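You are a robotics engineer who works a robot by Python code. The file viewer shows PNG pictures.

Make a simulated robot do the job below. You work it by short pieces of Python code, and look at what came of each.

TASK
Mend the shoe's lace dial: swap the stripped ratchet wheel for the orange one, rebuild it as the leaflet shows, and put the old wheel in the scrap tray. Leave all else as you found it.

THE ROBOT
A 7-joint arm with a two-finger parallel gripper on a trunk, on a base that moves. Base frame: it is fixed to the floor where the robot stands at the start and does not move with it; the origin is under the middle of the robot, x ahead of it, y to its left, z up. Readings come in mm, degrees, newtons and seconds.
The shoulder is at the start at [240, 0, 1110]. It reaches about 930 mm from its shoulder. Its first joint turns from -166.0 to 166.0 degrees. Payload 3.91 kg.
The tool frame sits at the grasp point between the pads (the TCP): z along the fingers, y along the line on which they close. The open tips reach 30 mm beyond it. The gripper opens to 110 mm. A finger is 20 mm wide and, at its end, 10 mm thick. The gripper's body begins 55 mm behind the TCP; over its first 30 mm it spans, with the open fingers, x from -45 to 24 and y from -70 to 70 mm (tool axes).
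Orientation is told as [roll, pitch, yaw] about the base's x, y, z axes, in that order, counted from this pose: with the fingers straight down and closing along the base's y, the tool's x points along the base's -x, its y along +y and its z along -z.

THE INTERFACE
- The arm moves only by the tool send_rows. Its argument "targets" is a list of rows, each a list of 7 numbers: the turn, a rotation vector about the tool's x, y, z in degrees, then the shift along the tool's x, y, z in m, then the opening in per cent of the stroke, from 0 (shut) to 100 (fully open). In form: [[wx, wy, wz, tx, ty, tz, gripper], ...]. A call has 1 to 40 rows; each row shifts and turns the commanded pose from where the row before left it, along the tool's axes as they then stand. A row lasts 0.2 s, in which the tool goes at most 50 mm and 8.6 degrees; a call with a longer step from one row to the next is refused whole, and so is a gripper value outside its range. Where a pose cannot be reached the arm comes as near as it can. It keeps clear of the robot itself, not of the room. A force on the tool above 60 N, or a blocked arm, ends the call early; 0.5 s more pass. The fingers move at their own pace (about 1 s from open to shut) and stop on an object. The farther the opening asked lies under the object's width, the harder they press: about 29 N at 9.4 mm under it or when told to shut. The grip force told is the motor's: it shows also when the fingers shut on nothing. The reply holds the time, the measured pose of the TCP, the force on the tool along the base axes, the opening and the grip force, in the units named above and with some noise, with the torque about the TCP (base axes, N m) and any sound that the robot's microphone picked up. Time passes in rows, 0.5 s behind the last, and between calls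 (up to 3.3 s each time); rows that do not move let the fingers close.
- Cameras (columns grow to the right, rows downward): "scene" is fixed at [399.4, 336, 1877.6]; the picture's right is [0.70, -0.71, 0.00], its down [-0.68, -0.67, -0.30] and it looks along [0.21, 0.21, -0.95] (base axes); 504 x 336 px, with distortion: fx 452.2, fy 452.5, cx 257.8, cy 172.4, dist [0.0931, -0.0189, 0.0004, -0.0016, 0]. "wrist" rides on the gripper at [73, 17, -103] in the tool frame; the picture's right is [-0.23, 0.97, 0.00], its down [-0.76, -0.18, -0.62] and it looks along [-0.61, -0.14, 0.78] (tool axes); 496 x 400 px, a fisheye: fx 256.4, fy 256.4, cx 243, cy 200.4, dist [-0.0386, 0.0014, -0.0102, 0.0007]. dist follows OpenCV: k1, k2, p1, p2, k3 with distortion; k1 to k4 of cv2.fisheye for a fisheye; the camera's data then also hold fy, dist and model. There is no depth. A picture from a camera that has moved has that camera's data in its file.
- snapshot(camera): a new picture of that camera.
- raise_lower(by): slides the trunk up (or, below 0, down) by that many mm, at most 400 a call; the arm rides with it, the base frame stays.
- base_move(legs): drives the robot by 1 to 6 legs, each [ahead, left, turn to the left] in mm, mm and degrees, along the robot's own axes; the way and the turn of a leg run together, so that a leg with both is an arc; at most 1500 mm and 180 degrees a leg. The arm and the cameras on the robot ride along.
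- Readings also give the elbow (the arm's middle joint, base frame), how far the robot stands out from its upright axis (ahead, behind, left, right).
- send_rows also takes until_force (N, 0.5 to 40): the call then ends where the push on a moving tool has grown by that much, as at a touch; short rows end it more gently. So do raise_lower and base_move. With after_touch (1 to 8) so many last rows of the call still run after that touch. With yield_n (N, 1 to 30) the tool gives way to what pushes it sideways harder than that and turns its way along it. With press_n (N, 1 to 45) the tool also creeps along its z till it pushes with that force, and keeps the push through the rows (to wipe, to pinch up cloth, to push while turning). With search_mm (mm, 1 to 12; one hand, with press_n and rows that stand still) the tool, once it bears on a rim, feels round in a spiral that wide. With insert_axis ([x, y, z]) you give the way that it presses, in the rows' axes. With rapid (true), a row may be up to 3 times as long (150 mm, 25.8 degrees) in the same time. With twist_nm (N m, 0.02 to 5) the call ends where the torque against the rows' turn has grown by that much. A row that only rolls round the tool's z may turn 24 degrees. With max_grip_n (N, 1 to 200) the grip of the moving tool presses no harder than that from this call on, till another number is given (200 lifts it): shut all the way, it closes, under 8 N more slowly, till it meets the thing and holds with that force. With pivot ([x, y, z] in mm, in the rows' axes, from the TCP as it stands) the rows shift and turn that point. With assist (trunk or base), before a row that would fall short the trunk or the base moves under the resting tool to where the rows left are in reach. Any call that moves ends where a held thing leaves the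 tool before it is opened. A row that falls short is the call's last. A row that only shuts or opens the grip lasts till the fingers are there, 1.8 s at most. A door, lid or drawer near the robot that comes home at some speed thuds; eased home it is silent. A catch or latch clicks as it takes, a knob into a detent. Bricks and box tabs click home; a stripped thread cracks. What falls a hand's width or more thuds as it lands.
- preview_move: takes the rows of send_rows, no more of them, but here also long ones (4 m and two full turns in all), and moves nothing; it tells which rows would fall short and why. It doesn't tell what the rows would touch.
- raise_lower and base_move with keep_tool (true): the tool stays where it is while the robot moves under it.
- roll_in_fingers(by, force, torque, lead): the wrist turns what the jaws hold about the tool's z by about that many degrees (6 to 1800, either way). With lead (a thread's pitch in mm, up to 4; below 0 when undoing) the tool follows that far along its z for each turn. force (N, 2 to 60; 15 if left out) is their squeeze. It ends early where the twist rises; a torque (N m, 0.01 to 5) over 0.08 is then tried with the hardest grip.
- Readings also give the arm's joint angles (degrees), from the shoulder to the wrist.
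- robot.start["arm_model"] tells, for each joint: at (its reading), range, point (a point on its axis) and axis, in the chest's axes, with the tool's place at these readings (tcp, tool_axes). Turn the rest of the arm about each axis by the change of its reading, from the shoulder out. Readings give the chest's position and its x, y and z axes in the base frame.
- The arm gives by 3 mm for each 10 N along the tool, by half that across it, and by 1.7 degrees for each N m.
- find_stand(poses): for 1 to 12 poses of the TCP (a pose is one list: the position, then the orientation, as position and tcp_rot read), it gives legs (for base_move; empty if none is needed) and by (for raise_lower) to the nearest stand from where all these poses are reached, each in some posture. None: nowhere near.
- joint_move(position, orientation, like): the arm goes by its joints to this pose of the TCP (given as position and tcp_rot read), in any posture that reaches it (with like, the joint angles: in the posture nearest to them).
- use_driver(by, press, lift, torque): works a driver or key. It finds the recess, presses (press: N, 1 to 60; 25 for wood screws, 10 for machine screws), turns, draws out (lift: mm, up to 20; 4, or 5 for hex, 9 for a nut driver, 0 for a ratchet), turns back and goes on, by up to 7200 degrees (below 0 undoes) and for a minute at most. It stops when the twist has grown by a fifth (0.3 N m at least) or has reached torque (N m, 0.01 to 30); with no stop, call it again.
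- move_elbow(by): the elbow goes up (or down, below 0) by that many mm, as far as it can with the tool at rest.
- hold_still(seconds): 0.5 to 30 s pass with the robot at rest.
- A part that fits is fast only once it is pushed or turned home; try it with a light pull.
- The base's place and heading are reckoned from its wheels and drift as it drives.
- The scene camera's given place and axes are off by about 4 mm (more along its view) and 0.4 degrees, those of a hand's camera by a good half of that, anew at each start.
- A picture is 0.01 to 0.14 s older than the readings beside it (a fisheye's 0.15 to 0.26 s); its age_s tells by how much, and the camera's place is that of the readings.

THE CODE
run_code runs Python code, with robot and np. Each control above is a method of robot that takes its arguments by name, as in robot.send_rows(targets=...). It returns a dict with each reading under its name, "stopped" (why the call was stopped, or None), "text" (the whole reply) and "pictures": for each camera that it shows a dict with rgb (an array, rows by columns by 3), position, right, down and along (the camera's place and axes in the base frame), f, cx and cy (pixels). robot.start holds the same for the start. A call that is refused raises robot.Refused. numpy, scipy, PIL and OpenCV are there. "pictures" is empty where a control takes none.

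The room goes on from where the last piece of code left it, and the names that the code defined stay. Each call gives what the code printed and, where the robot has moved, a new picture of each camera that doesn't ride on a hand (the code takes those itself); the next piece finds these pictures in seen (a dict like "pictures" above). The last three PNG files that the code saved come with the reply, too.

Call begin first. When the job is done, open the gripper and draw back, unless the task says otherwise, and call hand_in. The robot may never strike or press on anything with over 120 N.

Request:
begin()

```text
The code runs in /workdir/runs/start0.
t: 0.0
position: [490.6, 25.9, 1135.8]
tcp_rot: [0.0, 0.0, 0.0]
ft_force: [-0.5, 0.2, 0.7]
moment: [-0.02, -0.02, -0.02]
opening: 109.9
finger_force: 0.1
joint angles: [65.7, 103.7, -49.4, 134.8, -50.2, 106.4, -99.8]
elbow: [406.4, -301.9, 1216.1]
trunk travel left (down, up): [-625.0, 57.0]
robot x, y, heading: [0.4, -1.8, 0.0]
stands out: [536.0, 340.0, 340.0, 369.0]
chest position: [139.3, 0.5, 1110.3]
chest axes: [[1.0, 0.0, 0.0], [0.0, 1.0, 0.0], [0.0, 0.0, 1.0]]
at 0 s; pictures: scene
```

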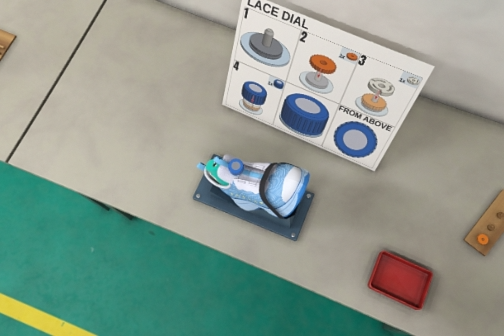

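```python
from PIL import Image
import cv2, json
print({k:(v if k!='pictures' else list(v.keys())) for k,v in robot.start.items()})
s=robot.snapshot(camera='scene')
p=s['pictures']['scene']
print({k:v for k,v in p.items() if k!='rgb'})
Image.fromarray(p['rgb']).resize((1512,1008),Image.LANCZOS).save('scene.png')
w=robot.snapshot(camera='wrist')
p=w['pictures']['wrist']
print({k:v for k,v in p.items() if k!='rgb'})
Image.fromarray(p['rgb']).resize((992,800),Image.LANCZOS).save('wrist.png')
```

```text
{'stopped': None, 'text': 't: 0.0\nposition: [490.6, 25.9, 1135.8]\ntcp_rot: [0.0, 0.0, 0.0]\nft_force: [-0.5, 0.2, 0.7]\nmoment: [-0.02, -0.02, -0.02]\nopening: 109.9\nfinger_force: 0.1\njoint angles: [65.7, 103.7, -49.4, 134.8, -50.2, 106.4, -99.8]\nelbow: [406.4, -301.9, 1216.1]\ntrunk travel left (down, up): [-625.0, 57.0]\nrobot x, y, heading: [0.4, -1.8, 0.0]\nstands out: [536.0, 340.0, 340.0, 369.0]\nchest position: [139.3, 0.5, 1110.3]\nchest axes: [[1.0, 0.0, 0.0], [0.0, 1.0, 0.0], [0.0, 0.0, 1.0]]', 't': 0.0, 'position': [490.6, 25.9, 1135.8], 'tcp_rot': [0.0, 0.0, 0.0], 'ft_force': [-0.5, 0.2, 0.7], 'moment': [-0.02, -0.02, -0.02], 'opening': 109.9, 'finger_force': 0.1, 'joint angles': [65.7, 103.7, -49.4, 134.8, -50.2, 106.4, -99.8], 'elbow': [406.4, -301.9, 1216.1], 'trunk travel left (down, up)': [-625.0, 57.0], 'robot x, y, heading': [0.4, -1.8, 0.0], 'stands out': [536.0, 340.0, 340.0, 369.0], 'chest position': [139.3, 0.5, 1110.3], 'chest axes': [[1.0, 0.0, 0.0], [0.0, 1.0, 0.0], [0.0, 0.0, 1.0]], 'pictures': ['scene', 'wrist'], 'arm_model': {'at': [65.72, 103.68, -49.36, 134.84, -50.25, 106.38, -99.84], 'range': [[-164.0, 164.0], [-66.0, 124.0], [-147.0, 147.0], [2.0, 147.0], [-164.0, 164.0], [-115.0, 115.0], [-172.0, 172.0]], 'point': [[100.0, 0.0, 100.0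], [100.0, 0.0, 0.0], [143.2, -95.7, 25.5], [266.0, -302.9, 107.4], [310.5, -204.9, 161.6], [350.6, 26.5, 230.6], [350.7, 26.5, 160.6]], 'axis': [[0.0, 0.0, -1.0], [-0.9115, -0.4113, 0.0], [0.3996, -0.8857, 0.2364], [-0.6675, -0.1043, 0.7373], [0.1638, 0.9453, 0.282], [-0.9853, 0.1709, -0.0004], [0.0004, -0.0001, -1.0]], 'slides': [False, False, False, False, False, False, False], 'tcp': [350.7, 26.5, 25.6], 'tool_axes': [[-1.0, 0.0, -0.0004], [0.0, 1.0, -0.0001], [0.0004, -0.0001, -1.0]]}}
{'position': array([ 399.4,  336. , 1877.6]), 'right': array([ 0.7   , -0.7141,  0.    ]), 'down': array([-0.6818, -0.6683, -0.2976]), 'along': array([ 0.2125,  0.2083, -0.9547]), 'f': 452.2, 'cx': 257.8, 'cy': 172.4, 'fy': 452.5, 'dist': array([ 0.0931, -0.0189,  0.0004, -0.0016,  0.    ]), 'model': 'radial', 'age_s': 0.025}
{'position': array([ 418.9,   43.5, 1237.4]), 'right': array([ 0.2271,  0.9738, -0.0017]), 'down': array([ 0.7625, -0.1768,  0.6223]), 'along': array([ 0.6057, -0.1427, -0.7828]), 'f': 256.4, 'cx': 243.0, 'cy': 200.4, 'fy': 256.4, 'dist': array([-0.0386,  0.0014, -0.0102,  0.0007]), 'model': 'fisheye', 'age_s': 0.249}
at 0 s; pictures: scene.png, wrist.png
```

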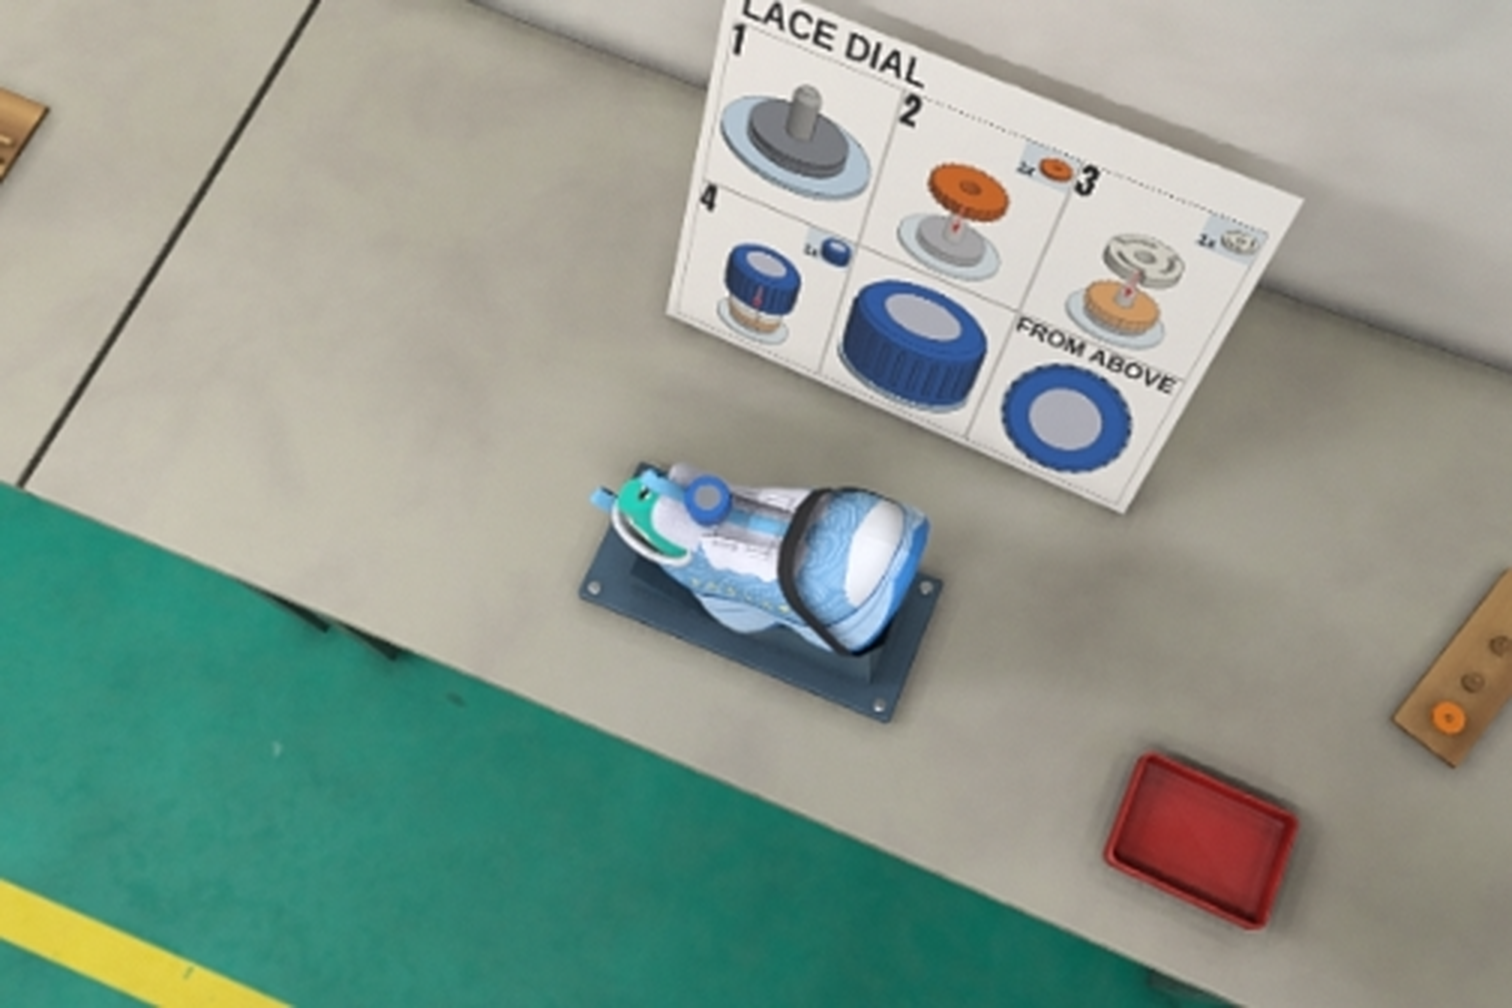

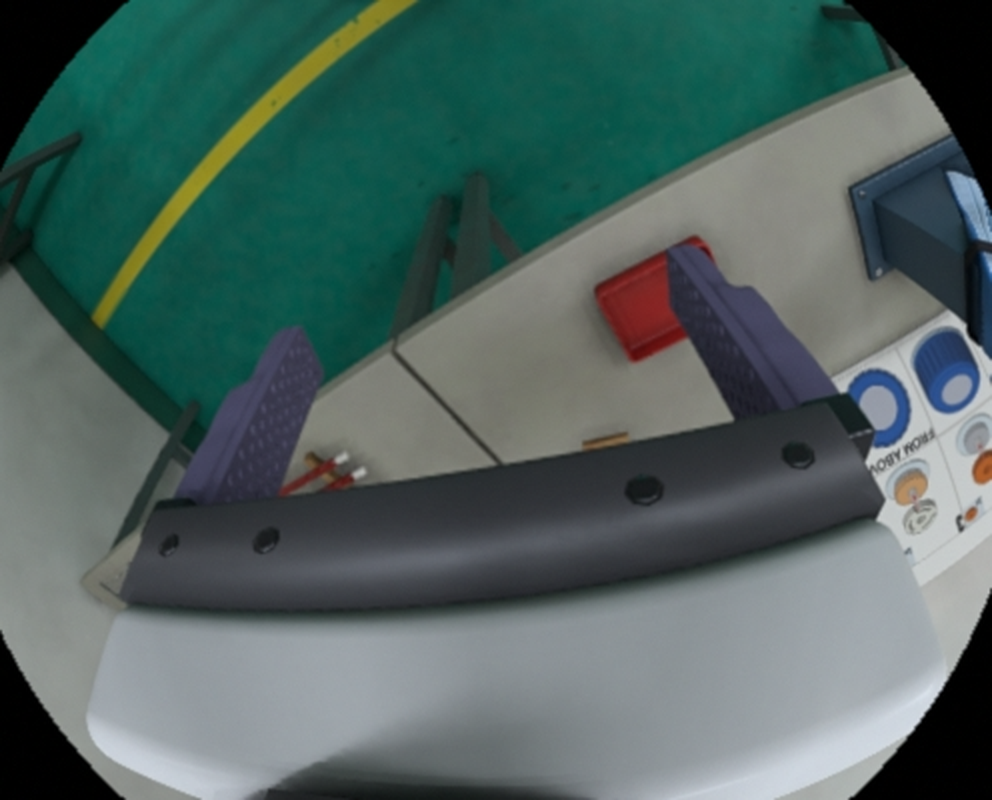

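```python
from scipy.spatial.transform import Rotation as Rot
np.set_printoptions(precision=2, suppress=True)
def Kmat(p): return np.array([[p['f'],0,p['cx']],[0,p.get('fy',p['f']),p['cy']],[0,0,1.]])
def Rcam(p):
    R=np.array([p['right'],p['down'],p['along']],float).T
    U,S,Vt=np.linalg.svd(R); return U@Vt
def ray(p,uv):
    uv=np.array(uv,float).reshape(-1,1,2)
    if p['model']=='fisheye':
        x=(uv[:,0,0]-p['cx'])/p['f']; y=(uv[:,0,1]-p['cy'])/p['fy']
        td=np.hypot(x,y); th=td.copy(); k=p['dist']
        for i in range(20):
            f=th*(1+k[0]*th**2+k[1]*th**4+k[2]*th**6+k[3]*th**8)-td
            df=1+3*k[0]*th**2+5*k[1]*th**4+7*k[2]*th**6+9*k[3]*th**8
            th-=f/df
        s=np.sin(th)/np.maximum(td,1e-9)
        d=np.stack([x*s,y*s,np.cos(th)],1)
    else:
        n=cv2.undistortPoints(uv,Kmat(p),np.array(p['dist'],float))[:,0]
        d=np.c_[n,np.ones(len(n))]; d/=np.linalg.norm(d,axis=1)[:,None]
    d=d@Rcam(p).T
    return d[0] if len(d)==1 else d
def proj(p,X):
    X=np.array(X,float).reshape(-1,3)
    c=(X-p['position'])@Rcam(p)
    if p['model']=='fisheye':
        r=np.hypot(c[:,0],c[:,1]); th=np.arctan2(r,c[:,2]); k=p['dist']
        td=th*(1+k[0]*th**2+k[1]*th**4+k[2]*th**6+k[3]*th**8)
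        s=td/np.maximum(r,1e-9)
        o=np.stack([c[:,0]*s*p['f']+p['cx'],c[:,1]*s*p['fy']+p['cy']],1)
    else:
        o=cv2.projectPoints(c,np.zeros(3),np.zeros(3),Kmat(p),np.array(p['dist'],float))[0][:,0]
    return o[0] if len(o)==1 else o
def onz(p,uv,z):
    d=ray(p,uv); o=np.array(p['position'])
    if d.ndim==1: return o+d*(z-o[2])/d[2]
    return o+d*((z-o[2])/d[:,2])[:,None]
def tri(obs):
    A=np.zeros((3,3));b=np.zeros(3)
    for p,uv in obs:
        d=ray(p,uv);M=np.eye(3)-np.outer(d,d);A+=M;b+=M@p['position']
    X=np.linalg.solve(A,b)
    return X,[float(np.round(np.linalg.norm(np.cross(ray(p,uv),X-p['position'])),2)) for p,uv in obs]
S0=s['pictures']['scene'];W0=w['pictures']['wrist']
def sc(u,v,k): return ((u+.5)/k-.5,(v+.5)/k-.5)
print('plate corner screw',tri([(S0,sc(879,705,3)),(W0,sc(864,196,2))]))
print('plate corner screw',tri([(S0,sc(926,587,3)),(W0,sc(879,272,2))]))
print('tray',tri([(S0,sc(1262,930,3)),(W0,sc(596,290,2))]))
print('tray',tri([(S0,sc(1300,818,3)),(W0,sc(632,360,2))]))
for z in (750,800,850,900,1000):
    print(z,'dial',onz(S0,sc(707,499,3),z),'orange',onz(S0,sc(1448,718,3),z),'tray',onz(S0,sc(1200,842,3),z),'edge',onz(S0,sc(20,488,3),z),onz(S0,sc(1220,1000,3),z))
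```

```text
plate corner screw (array([578.73, 403.08, 812.97]), [5.52, 5.52])
plate corner screw (array([675.68, 442.64, 807.88]), [6.48, 6.48])
tray (array([656.48,  91.48, 801.27]), [9.5, 9.5])
tray (array([743.07, 120.94, 802.47]), [7.76, 7.76])
750 dial [621.7  636.41 750.  ] orange [913.65  69.88 750.  ] tray [695.38 148.5  750.  ] edge [ 219.55 1060.3   750.  ] [613.56  64.59 750.  ]
800 dial [611.85 623.09 800.  ] orange [890.85  81.68 800.  ] tray [682.25 156.82 800.  ] edge [ 227.53 1028.19  800.  ] [604.07  76.62 800.  ]
850 dial [601.99 609.77 850.  ] orange [868.05  93.48 850.  ] tray [669.13 165.13 850.  ] edge [235.5  996.07 850.  ] [594.57  88.66 850.  ]
900 dial [592.13 596.45 900.  ] orange [845.24 105.28 900.  ] tray [656.   173.45 900.  ] edge [243.48 963.95 900.  ] [585.08 100.69 900.  ]
1000 dial [ 572.42  569.8  1000.  ] orange [ 799.64  128.88 1000.  ] tray [ 629.76  190.07 1000.  ] edge [ 259.43  899.72 1000.  ] [ 566.08  124.76 1000.  ]
at 0 s; pictures: none, as the robot has not moved
```

```python
R0=np.diag([-1.,1,-1])
def Rof(rpy): return Rot.from_euler('xyz',rpy,degrees=True).as_matrix()@R0
def rpyof(R): return Rot.from_matrix(R@R0.T).as_euler('xyz',degrees=True)
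ST={'last':robot.start,'grip':100.}
def upd(r):
    if 'position' in r: ST['last']=r
    return r
def P(): return np.array(ST['last']['position'],float)
def RR(): return Rof(ST['last']['tcp_rot'])
def brief(r):
    print('t',r.get('t'),'pos',r.get('position'),'rot',r.get('tcp_rot'),'F',r.get('ft_force'),'M',r.get('moment'),'open',r.get('opening'),'ff',r.get('finger_force'),'stop',r.get('stopped'))
    extra=[l for l in r['text'].split('\n') if l.split(':')[0] not in ('t','position','tcp_rot','ft_force','moment','opening','finger_force','joint angles','elbow','trunk travel left (down, up)','robot x, y, heading','stands out','chest position','chest axes')]
    if extra: print('   ',extra)
def mkrows(p0,Ra,p1,Rb,grip,smm=30,sdeg=6,nmin=1):
    rv=Rot.from_matrix(Ra.T@Rb).as_rotvec(degrees=True)
    n=int(max(nmin,np.ceil(np.linalg.norm(p1-p0)/smm),np.ceil(np.linalg.norm(rv)/sdeg)))
    rows=[];R=Ra.copy();dp=(p1-p0)/n
    for i in range(n):
        rows.append([*(rv/n),*(R.T@dp/1000),grip]); R=R@Rot.from_rotvec(rv/n,degrees=True).as_matrix()
    return [[float(x) for x in r] for r in rows]
def goto(p=None,R=None,grip=None,smm=30,sdeg=6,settle=1,quiet=False,**kw):
    if grip is not None: ST['grip']=float(grip)
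    p=P() if p is None else np.array(p,float)
    R=RR() if R is None else (Rof(R) if np.ndim(R)==1 else R)
    rows=mkrows(P(),RR(),p,R,ST['grip'],smm,sdeg)+[[0,0,0,0,0,0,ST['grip']]]*settle
    for i in range(0,len(rows),40):
        r=upd(robot.send_rows(targets=rows[i:i+40],**kw))
        if r['stopped']: break
    if not quiet or r['stopped']: brief(r)
    return r
def prev(p,R):
    R=Rof(R) if np.ndim(R)==1 else R
    rows=mkrows(P(),RR(),np.array(p,float),R,ST['grip'],45,8)
    r=robot.preview_move(targets=rows); print(r['text']); return r
def snap(cam='wrist'):
    r=robot.snapshot(camera=cam); return r['pictures'][cam]
def show(p,name,k=2,box=None):
    im=Image.fromarray(p['rgb'])
    if box: im=im.crop(box)
    im.resize((int(im.width*k),int(im.height*k)),Image.LANCZOS).save(name)
print(w['text'])
prev([520,330,1230],[0,0,30])
```

```text
taken
every row is in reach
at 0 s; pictures: scene
```

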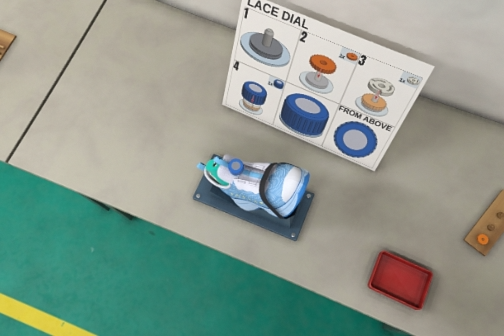

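```python
goto([480,40,1240],[0,0,0])
goto([470,400,1240],[0,0,22])
W1=snap(); show(W1,'wrist.png')
print(ST['last']['text'])
```

```text
t 1.4 pos [478.1, 37.6, 1238.8] rot [0.0, 0.0, 0.0] F [0.0, -0.4, 0.9] M [-0.02, -0.02, 0.01] open 109.9 ff 0.0 stop None
    ["joints allow a turn about the tool's z of: [10.0, -70.0]"]
t 4.6 pos [472.6, 403.6, 1240.3] rot [0.1, 0.1, 22.0] F [0.2, 0.0, -0.4] M [0.06, 0.01, -0.01] open 109.9 ff 0.0 stop None
    ["joints allow a turn about the tool's z of: [270.0, -80.0]"]
t: 4.6
position: [472.6, 403.6, 1240.3]
tcp_rot: [0.1, 0.1, 22.0]
ft_force: [0.2, 0.0, -0.4]
moment: [0.06, 0.01, -0.01]
opening: 109.9
finger_force: 0.0
joint angles: [-8.3, 120.6, -68.7, 86.2, -58.6, 110.3, -95.9]
elbow: [535.0, 75.5, 1303.5]
joints allow a turn about the tool's z of: [270.0, -80.0]
trunk travel left (down, up): [-625.0, 57.0]
robot x, y, heading: [0.4, -1.9, 0.0]
stands out: [608.0, 340.0, 472.0, 340.0]
chest position: [141.2, 0.1, 1108.8]
chest axes: [[1.0, -0.0001, -0.0001], [0.0001, 1.0, 0.0002], [0.0001, -0.0002, 1.0]]
at 5 s; pictures: scene, wrist.png
```

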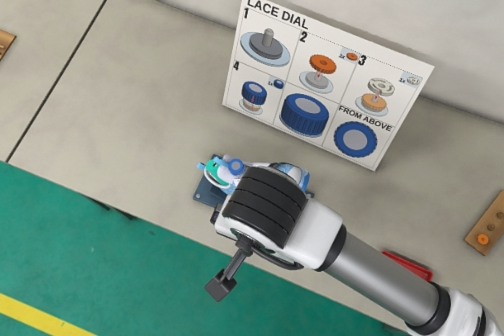

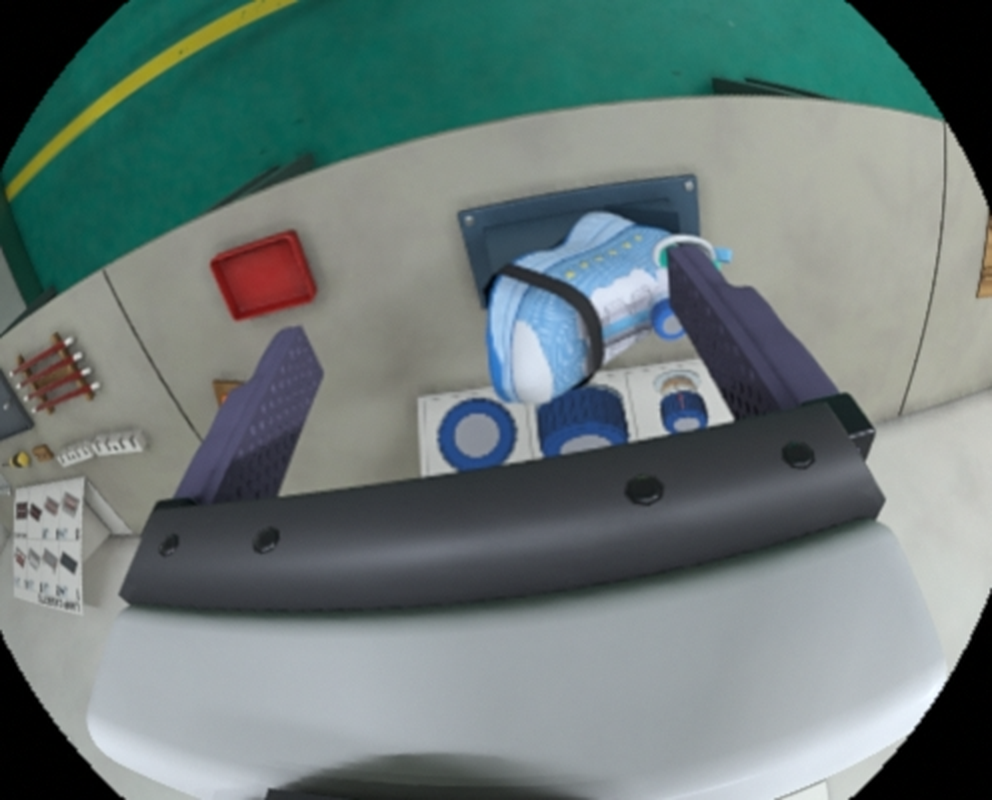

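```python
print('dial',tri([(S0,sc(707,499,3)),(W1,sc(671,322,2))]))
print('screw near right',tri([(S0,sc(879,705,3)),(W1,sc(469,218,2))]))
print('screw near left',tri([(S0,sc(594,587,3)),(W1,sc(690,185,2))]))
print('leaflet bottom right',tri([(S0,sc(1124,513,3)),(W1,sc(418,396,2))]))
print('leaflet from above circle',tri([(S0,sc(1066,419,3)),(W1,sc(477,436,2))]))
print('leaflet 4 cap',tri([(S0,sc(767,263,3)),(W1,sc(686,424,2))]))
print('tray',tri([(S0,sc(1262,930,3)),(W1,sc(211,263,2))]))
print('tray',tri([(S0,sc(1104,858,3)),(W1,sc(295,229,2))]))
print('loop',tri([(S0,sc(598,495,3)),(W1,sc(726,255,2))]))
```

```text
dial (array([576.51, 577.57, 974.85]), [1.37, 1.37])
screw near right (array([597.94, 403.77, 727.24]), [3.55, 3.55])
screw near left (array([491.46, 644.02, 775.11]), [5.16, 5.16])
leaflet bottom right (array([862.5 , 365.63, 756.88]), [3.02, 3.02])
leaflet from above circle (array([864.08, 451.93, 825.34]), [1.37, 1.37])
leaflet 4 cap (array([784.9 , 724.49, 845.71]), [1.41, 1.41])
tray (array([662.33,  81.51, 795.11]), [4.16, 4.16])
tray (array([623.42, 192.94, 767.59]), [6.12, 6.12])
loop (array([539.47, 671.94, 861.06]), [3.07, 3.07])
at 5 s; pictures: none, as the robot has not moved
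```

```python
r=upd(robot.base_move(legs=[[100,110,0],[0,0,21.6]])); print(r['text'])
W2=snap(); show(W2,'wrist.png')
```

```text
t: 7.5
position: [387.1, 658.6, 1240.0]
tcp_rot: [0.0, 0.0, 44.0]
ft_force: [0.0, -1.0, -0.6]
moment: [0.01, 0.01, 0.02]
opening: 109.9
finger_force: 0.0
joint angles: [-8.3, 120.6, -68.7, 86.2, -58.6, 110.2, -95.8]
elbow: [567.8, 380.3, 1303.1]
trunk travel left (down, up): [-624.0, 58.0]
robot x, y, heading: [99.1, 109.6, 21.8]
stands out: [608.0, 340.0, 472.0, 340.0]
chest position: [230.1, 161.4, 1108.5]
chest axes: [[0.927, 0.375, 0.0002], [-0.375, 0.927, 0.0003], [-0.0001, -0.0003, 1.0]]
at 7 s; pictures: scene, wrist.png
```

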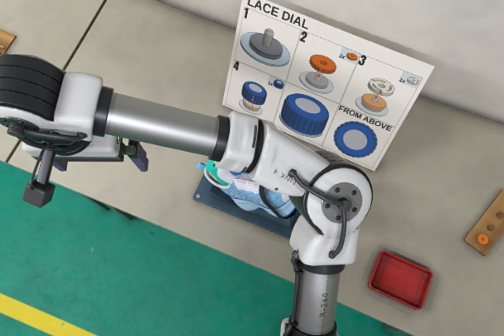

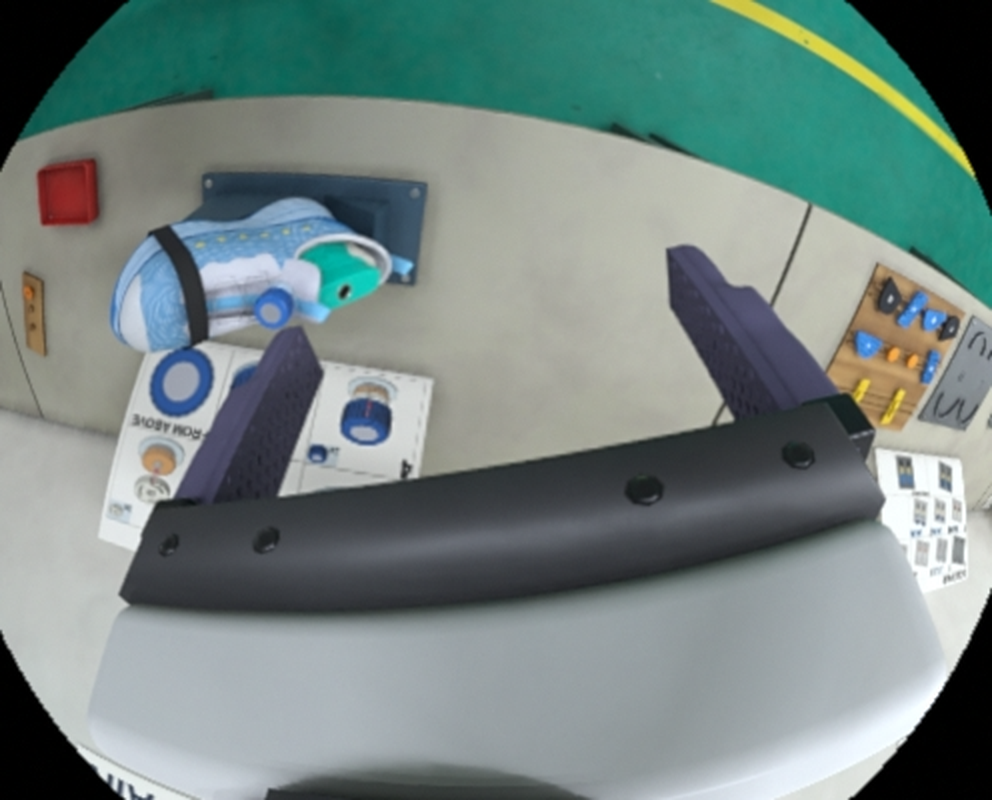

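```python
print('dial',tri([(S0,sc(707,499,3)),(W1,sc(671,322,2)),(W2,sc(272,312,2))]))
print('dial',tri([(W1,sc(671,322,2)),(W2,sc(272,312,2))]))
print('screw near right',tri([(W2,sc(208,183,2)),(W1,sc(469,218,2))]))
print('screw near left',tri([(W2,sc(415,191,2)),(W1,sc(690,185,2))]))
print('leaflet from above circle',tri([(W2,sc(181,381,2)),(W1,sc(477,436,2))]))
print('leaflet 4 cap',tri([(W2,sc(364,434,2)),(W1,sc(686,424,2))]))
print('leaflet top right',tri([(S0,sc(1303,200,3)),(W2,sc(98,538,2))]))
print('orange',tri([(S0,sc(1448,718,3)),(W2,sc(28,293,2))]))
print('loop',tri([(W2,sc(404,264,2)),(W1,sc(726,255,2))]))
print('toe',tri([(S0,sc(925,520,3)),(W2,sc(118,325,2))]))
```

```text
dial (array([568.58, 567.63, 996.4 ]), [5.27, 3.07, 3.59])
dial (array([ 563.08,  565.2 , 1001.34]), [0.22, 0.22])
screw near right (array([569.37, 399.35, 814.8 ]), [0.9, 0.9])
screw near left (array([479.16, 627.51, 814.79]), [1.39, 1.39])
leaflet from above circle (array([832.34, 446.38, 858.93]), [0.99, 0.99])
leaflet 4 cap (array([760.53, 704.98, 877.02]), [0.63, 0.63])
leaflet top right (array([ 985.02,  413.21, 1059.52]), [5.28, 5.28])
orange (array([882.03,  79.98, 807.04]), [6.35, 6.35])
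loop (array([524.4 , 650.96, 897.78]), [1.88, 1.88])
toe (array([ 643.74,  438.86, 1027.16]), [16.59, 16.59])
at 7 s; pictures: none, as the robot has not moved
```

```python
goto([540,555,1160],[0,0,22])
robot.hold_still(seconds=0.5)
W3=snap(); show(W3,'wrist.png')
goto([563,565,1090],[0,0,22])
r=upd(robot.hold_still(seconds=0.5)); print(r['text'])
W4=snap(); show(W4,'wrist2.png')
```

```text
t 9.4 pos [538.7, 556.8, 1159.4] rot [0.0, 0.0, 22.1] F [-0.4, 0.2, 1.0] M [-0.01, 0.0, 0.04] open 109.9 ff 0.1 stop None
    ["joints allow a turn about the tool's z of: [260.0, -90.0]"]
t 11.1 pos [564.2, 563.4, 1089.0] rot [0.0, 0.0, 22.1] F [-0.6, 0.5, -0.6] M [0.01, -0.04, 0.0] open 109.9 ff 0.1 stop None
    ["joints allow a turn about the tool's z of: [270.0, -80.0]"]
t: 11.6
position: [564.3, 563.5, 1089.1]
tcp_rot: [0.0, 0.0, 22.1]
ft_force: [0.5, 0.3, 0.1]
mean force: [0.28, 0.05, 0.03]
moment: [-0.03, -0.03, -0.01]
opening: 109.9
finger_force: 0.0
joint angles: [23.0, 105.0, -72.2, 109.0, -69.6, 101.3, -89.6]
elbow: [669.2, 228.1, 1217.0]
trunk travel left (down, up): [-624.0, 58.0]
robot x, y, heading: [99.0, 109.7, 21.9]
stands out: [662.0, 340.0, 340.0, 340.0]
chest position: [230.1, 161.8, 1108.4]
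chest axes: [[0.9268, 0.3754, 0.0], [-0.3754, 0.9268, 0.0], [0.0, 0.0, 1.0]]
at 12 s; pictures: scene, wrist.png, wrist2.png
```

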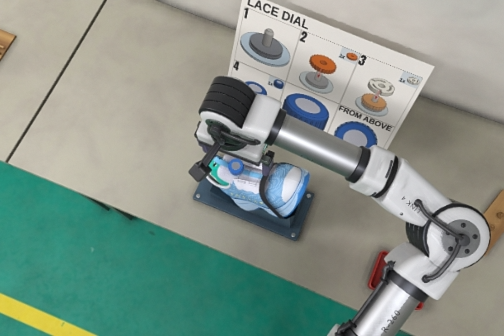

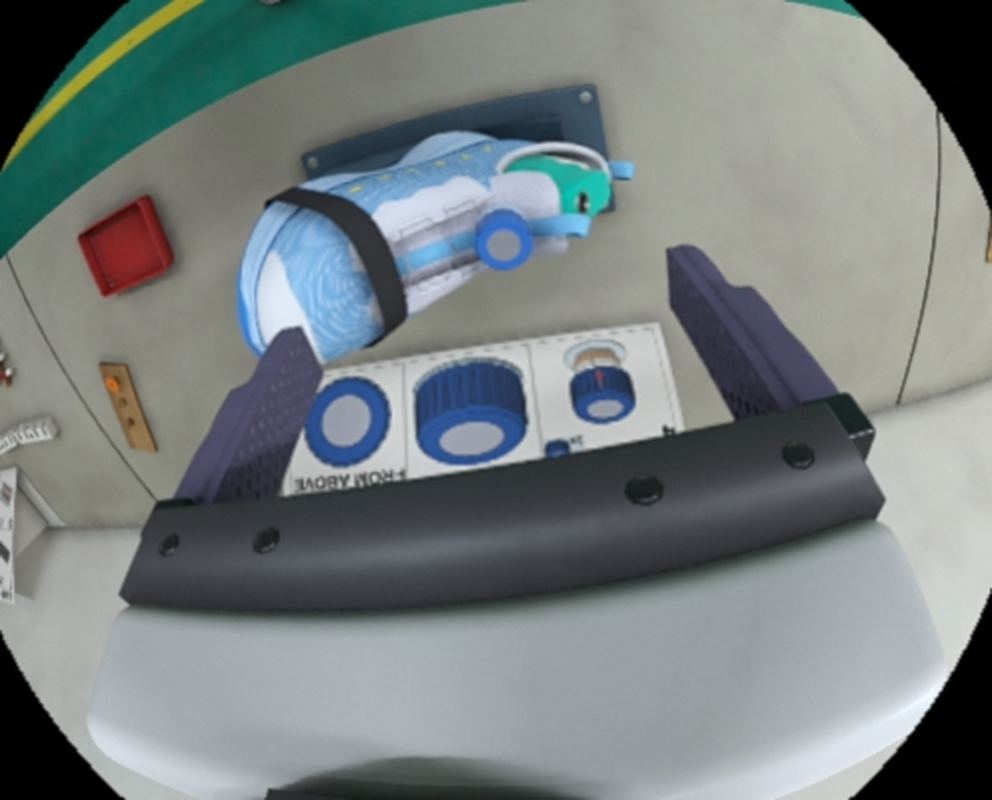

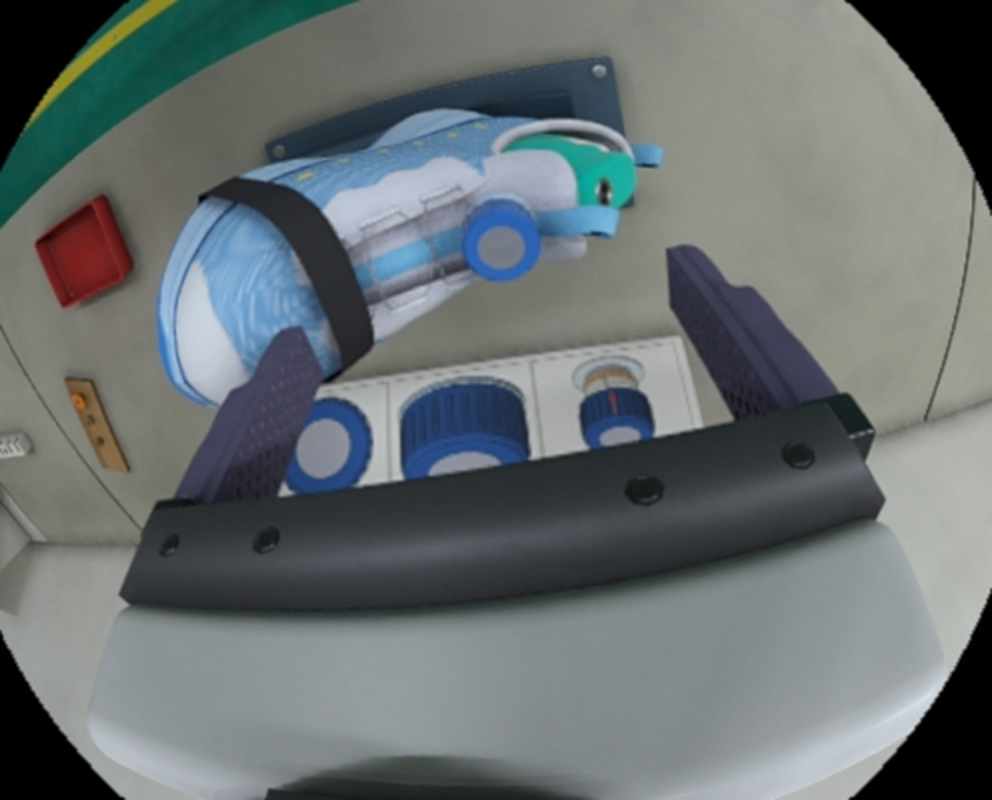

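```python
print('dial',tri([(W1,sc(671,322,2)),(W2,sc(272,312,2)),(W3,sc(504,244,2)),(W4,sc(501,247,2))]))
A=tri([(W2,sc(181,381,2)),(W1,sc(477,436,2)),(W3,sc(346,422,2))]);print(A)
B=tri([(W2,sc(364,434,2)),(W1,sc(686,424,2)),(W3,sc(604,408,2))]);print(B)
C=tri([(W2,sc(433,378,2)),(W3,sc(659,323,2)),(W4,sc(681,336,2))]);print(C)
for nm,uv,uw in [('pawl',(1143,258),(152,490)),('wheel3',(1122,303),(162,456)),('fa',(1066,419),(181,381)),('cap4',(767,263),(364,434)),('tr',(1303,200),(98,538)),('bl',(667,313),(433,378))]:
    X,e=tri([(S0,sc(*uv,3)),(W2,sc(*uw,2))]); print(nm,X,e,'n',X[0]*.929+X[1]*.371,'l',-X[0]*.371+X[1]*.929)
for X in (A[0],B[0],C[0]): print('n',X[0]*.929+X[1]*.371,'l',-X[0]*.371+X[1]*.929,X[2])
show(W4,'wrist2.png',8,(200,70,320,160))
```

```text
dial (array([ 562.67,  567.04, 1001.08]), [1.73, 1.89, 2.7, 0.75])
(array([835.86, 447.48, 855.44]), [2.63, 0.82, 2.92])
(array([758.44, 705.61, 878.21]), [1.52, 1.79, 2.95])
(array([683.77, 758.27, 816.08]), [1.68, 1.82, 0.81])
pawl [922.93 472.15 983.66] [6.96, 6.96] n 1032.5716719160962 l 96.2156257238567
wheel3 [910.69 465.72 934.9 ] [8.41, 8.41] n 1018.8165322472207 l 94.78502810066738
fa [850.16 445.9  846.39] [6.46, 6.46] n 955.2291970586701 l 98.83465107516417
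cap4 [776.78 711.81 864.05] [4.55, 4.55] n 985.7073856965255 l 373.0818738013917
tr [ 985.02  413.21 1059.52] [5.28, 5.28] n 1068.3814629660812 l 18.427805556662975
bl [711.41 772.12 777.98] [5.38, 5.38] n 947.3554628457578 l 453.36745224505256
n 942.5264433593695 l 105.60588380289221 855.4441294267793
n 966.369953618062 l 374.1264115115546 878.2112903370293
n 916.5453101148862 l 450.752747070925 816.0823494464883
at 12 s; pictures: wrist2.png
```

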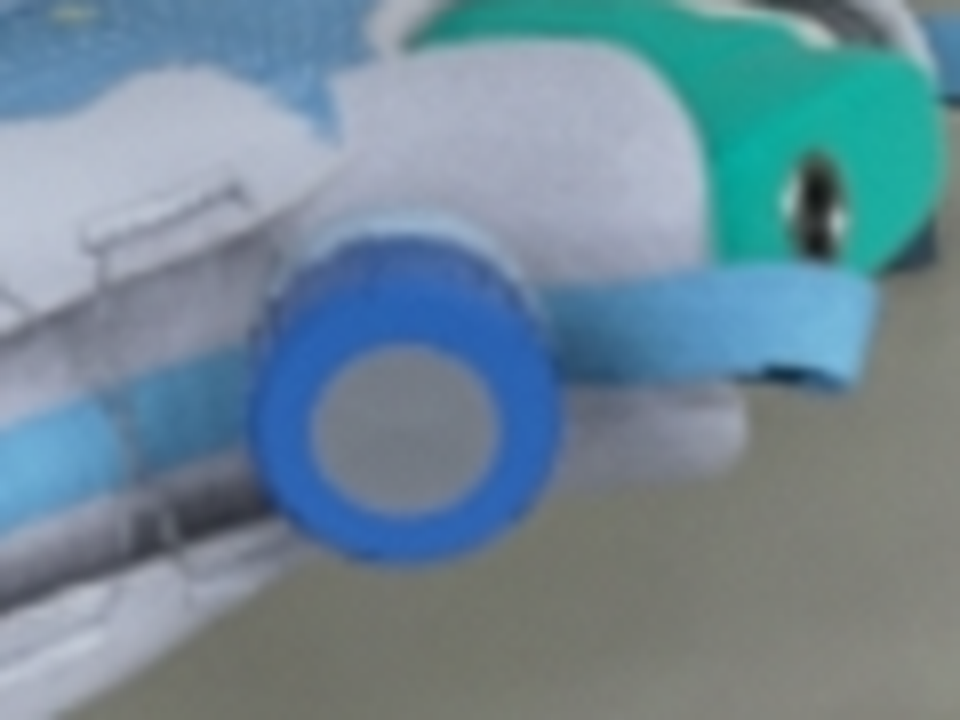

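```python
NV=np.array([np.cos(np.radians(21.8)),np.sin(np.radians(21.8)),0]);LV=np.array([-NV[1],NV[0],0])
def T(n,l,z): return n*NV+l*LV+np.array([0,0,z])
def invT(X): X=np.array(X); return np.array([X@NV,X@LV,X[2]])
def settle(t=0.5):
    return upd(robot.hold_still(seconds=t))
goto([564,564,1150],[0,0,22]); settle()
r=prev(T(900,340,1100),[0,-35,21.8])
if 'every row is in reach' in r['text']:
    goto(T(900,340,1100),[0,-35,21.8]); settle()
    L1=snap(); 
    Image.fromarray(L1['rgb'][::-1,::-1]).resize((1240,1000),Image.LANCZOS).save('wrist.png')
```

```text
t 12.6 pos [565.0, 562.5, 1150.2] rot [0.0, 0.0, 22.1] F [0.1, 0.4, -0.2] M [0.03, -0.03, 0.0] open 109.9 ff 0.0 stop None
    ["joints allow a turn about the tool's z of: [270.0, -80.0]"]
every row is in reach
t 14.7 pos [708.6, 649.0, 1099.7] rot [0.1, -34.6, 21.5] F [0.2, 0.2, -0.5] M [0.0, 0.02, -0.01] open 109.9 ff 0.1 stop None
    ["joints allow a turn about the tool's z of: [280.0, -70.0]"]
at 15 s; pictures: scene, wrist.png
```

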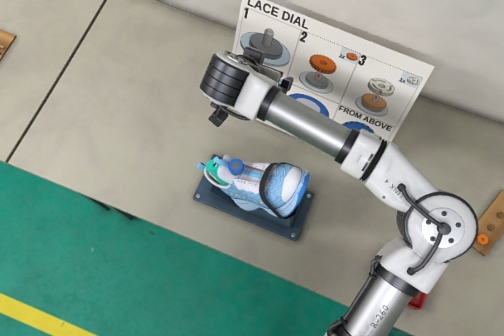

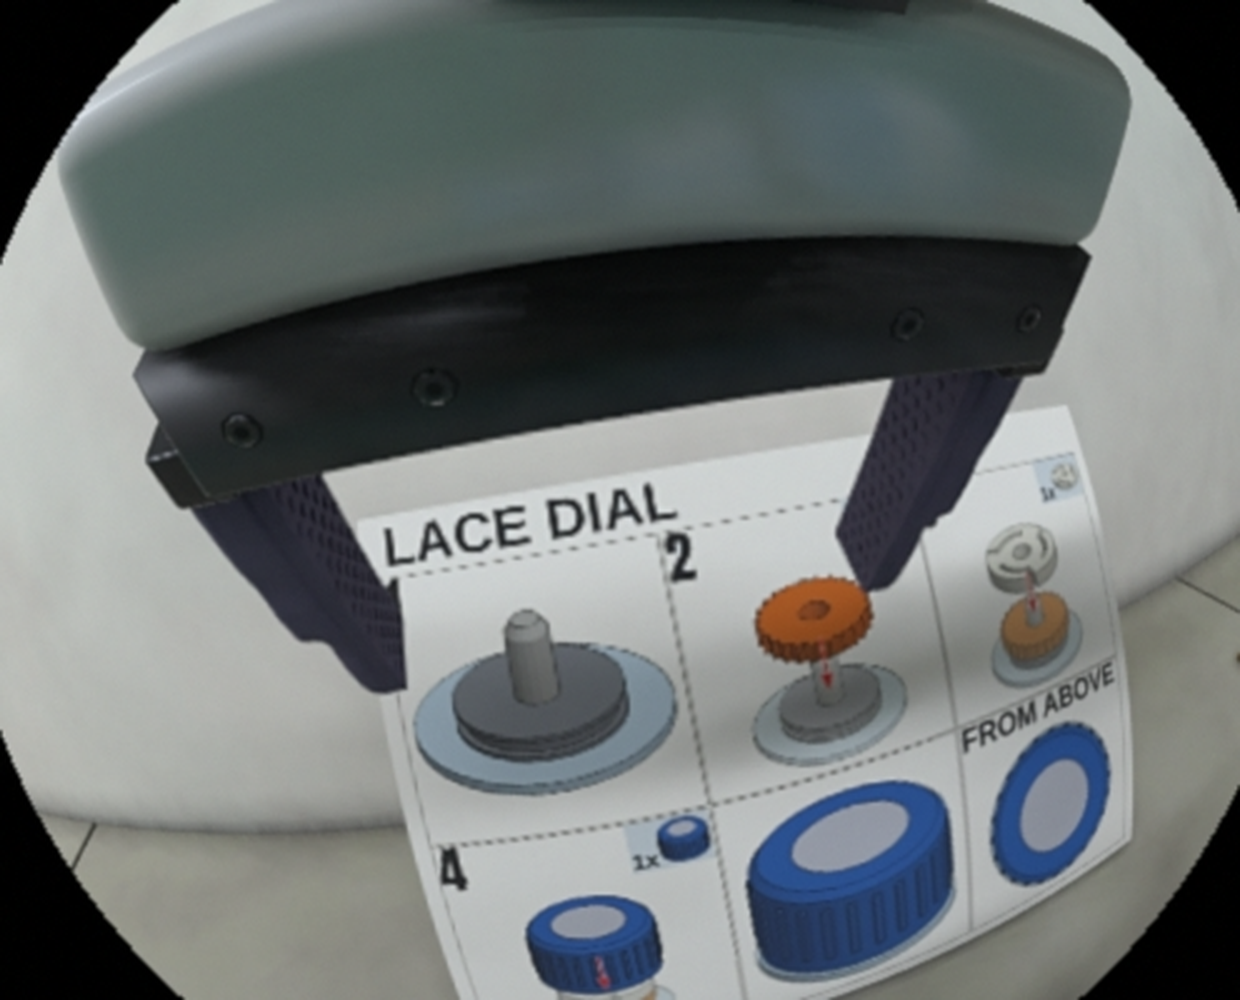

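```python
def flipshow(p,name,k=2.5,box=None):
    im=Image.fromarray(p['rgb'])
    if box: im=im.crop(box)
    im=im.rotate(180)
    im.resize((int(im.width*k),int(im.height*k)),Image.LANCZOS).save(name)
goto(T(950,215,1055),[0,-25,21.8]); settle()
L2=snap(); flipshow(L2,'wrist.png',3.5,(80,0,420,250))
goto(T(950,85,1055),[0,-25,21.8]); settle()
L3=snap(); flipshow(L3,'wrist2.png',3.5,(80,0,420,250))
```

```text
t 16.8 pos [798.8, 553.2, 1057.7] rot [-0.4, -25.2, 21.9] F [-0.9, 0.3, 0.1] M [-0.01, -0.01, 0.02] open 109.9 ff 0.1 stop None
    ["joints allow a turn about the tool's z of: [300.0, -50.0]"]
t 18.6 pos [853.2, 433.2, 1052.3] rot [0.3, -25.0, 21.7] F [0.3, -0.6, -0.4] M [0.05, 0.02, 0.0] open 109.9 ff 0.1 stop None
    ["joints allow a turn about the tool's z of: [310.0, -40.0]"]
at 19 s; pictures: scene, wrist.png, wrist2.png
```

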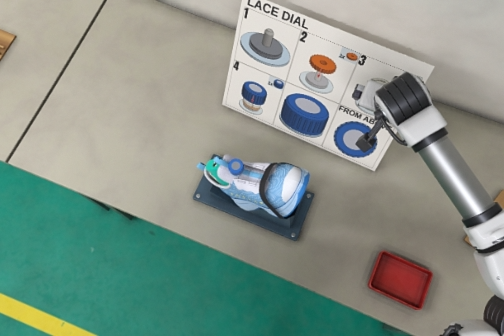

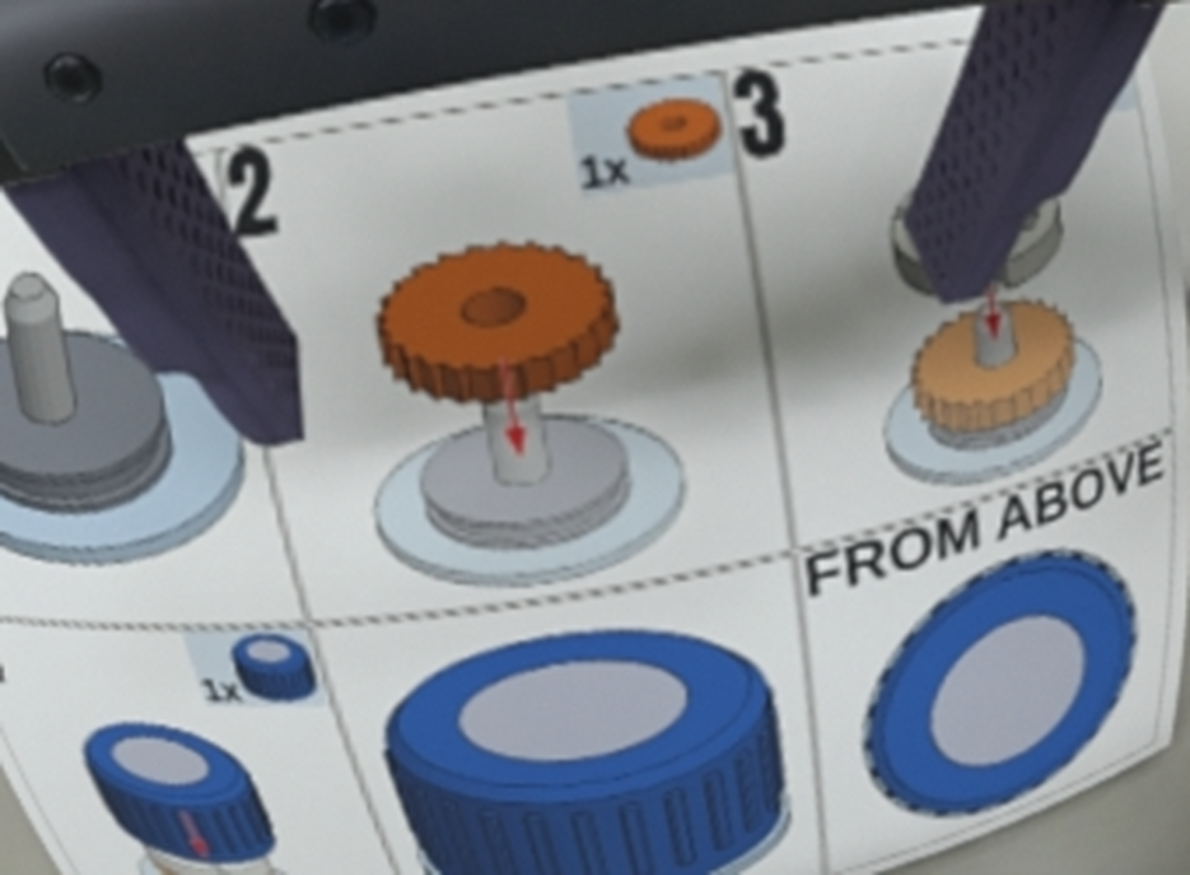

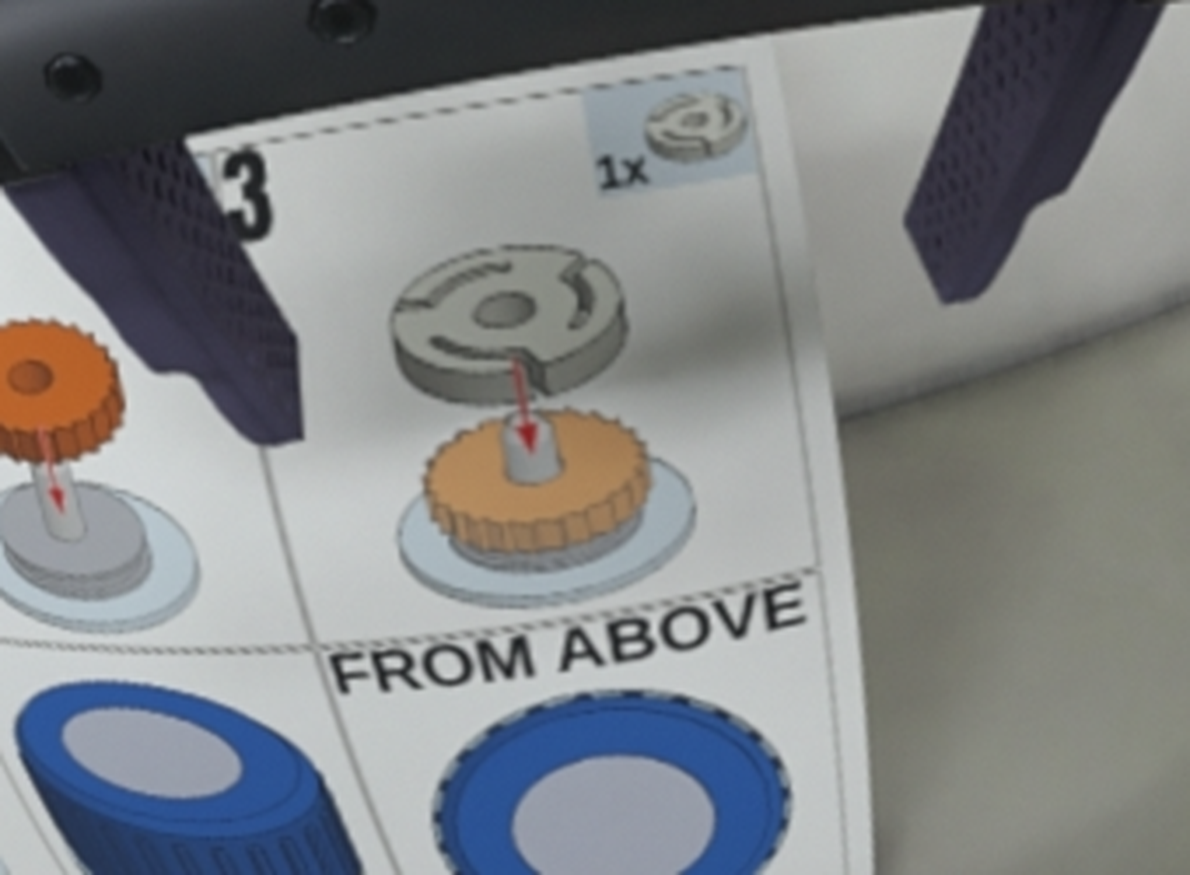

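```python
goto(T(880,40,1110),[0,-15,21.8],quiet=True)
r=prev(T(840,-245,1000),[0,0,21.8])
goto(T(840,-200,1080),[0,0,21.8]); settle()
B0=snap(); 
goto(T(870,-245,950),[0,0,21.8]); r=settle(); print(r['text'])
B1=snap(); show(B0,'wrist.png',2); show(B1,'wrist2.png',2)
```

```text
every row is in reach
t 22.8 pos [851.9, 124.8, 1078.6] rot [0.1, 0.3, 22.1] F [0.6, -0.7, 1.2] M [-0.01, 0.02, 0.02] open 109.9 ff 0.1 stop None
    ["joints allow a turn about the tool's z of: [150.0, -10.0]"]
t 25.0 pos [901.9, 96.4, 952.8] rot [0.0, 0.0, 21.7] F [0.4, 0.1, -0.3] M [-0.02, 0.01, -0.01] open 109.9 ff 0.1 stop None
    ["joints allow a turn about the tool's z of: [350.0, 0.0]"]
t: 25.5
position: [901.9, 96.3, 953.1]
tcp_rot: [0.0, 0.0, 21.7]
ft_force: [0.3, -0.3, 0.7]
mean force: [-0.43, 0.12, -0.18]
moment: [-0.01, -0.02, -0.02]
opening: 109.9
finger_force: 0.0
joint angles: [73.2, 93.8, -87.3, 82.0, -86.7, 93.1, -170.7]
elbow: [576.0, -57.7, 1136.4]
trunk travel left (down, up): [-624.0, 58.0]
robot x, y, heading: [99.0, 109.7, 21.9]
stands out: [783.0, 340.0, 340.0, 397.0]
chest position: [231.3, 161.2, 1109.6]
chest axes: [[0.9268, 0.3754, 0.0], [-0.3754, 0.9268, 0.0], [0.0, 0.0, 1.0]]
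at 25 s; pictures: scene, wrist.png, wrist2.png
```

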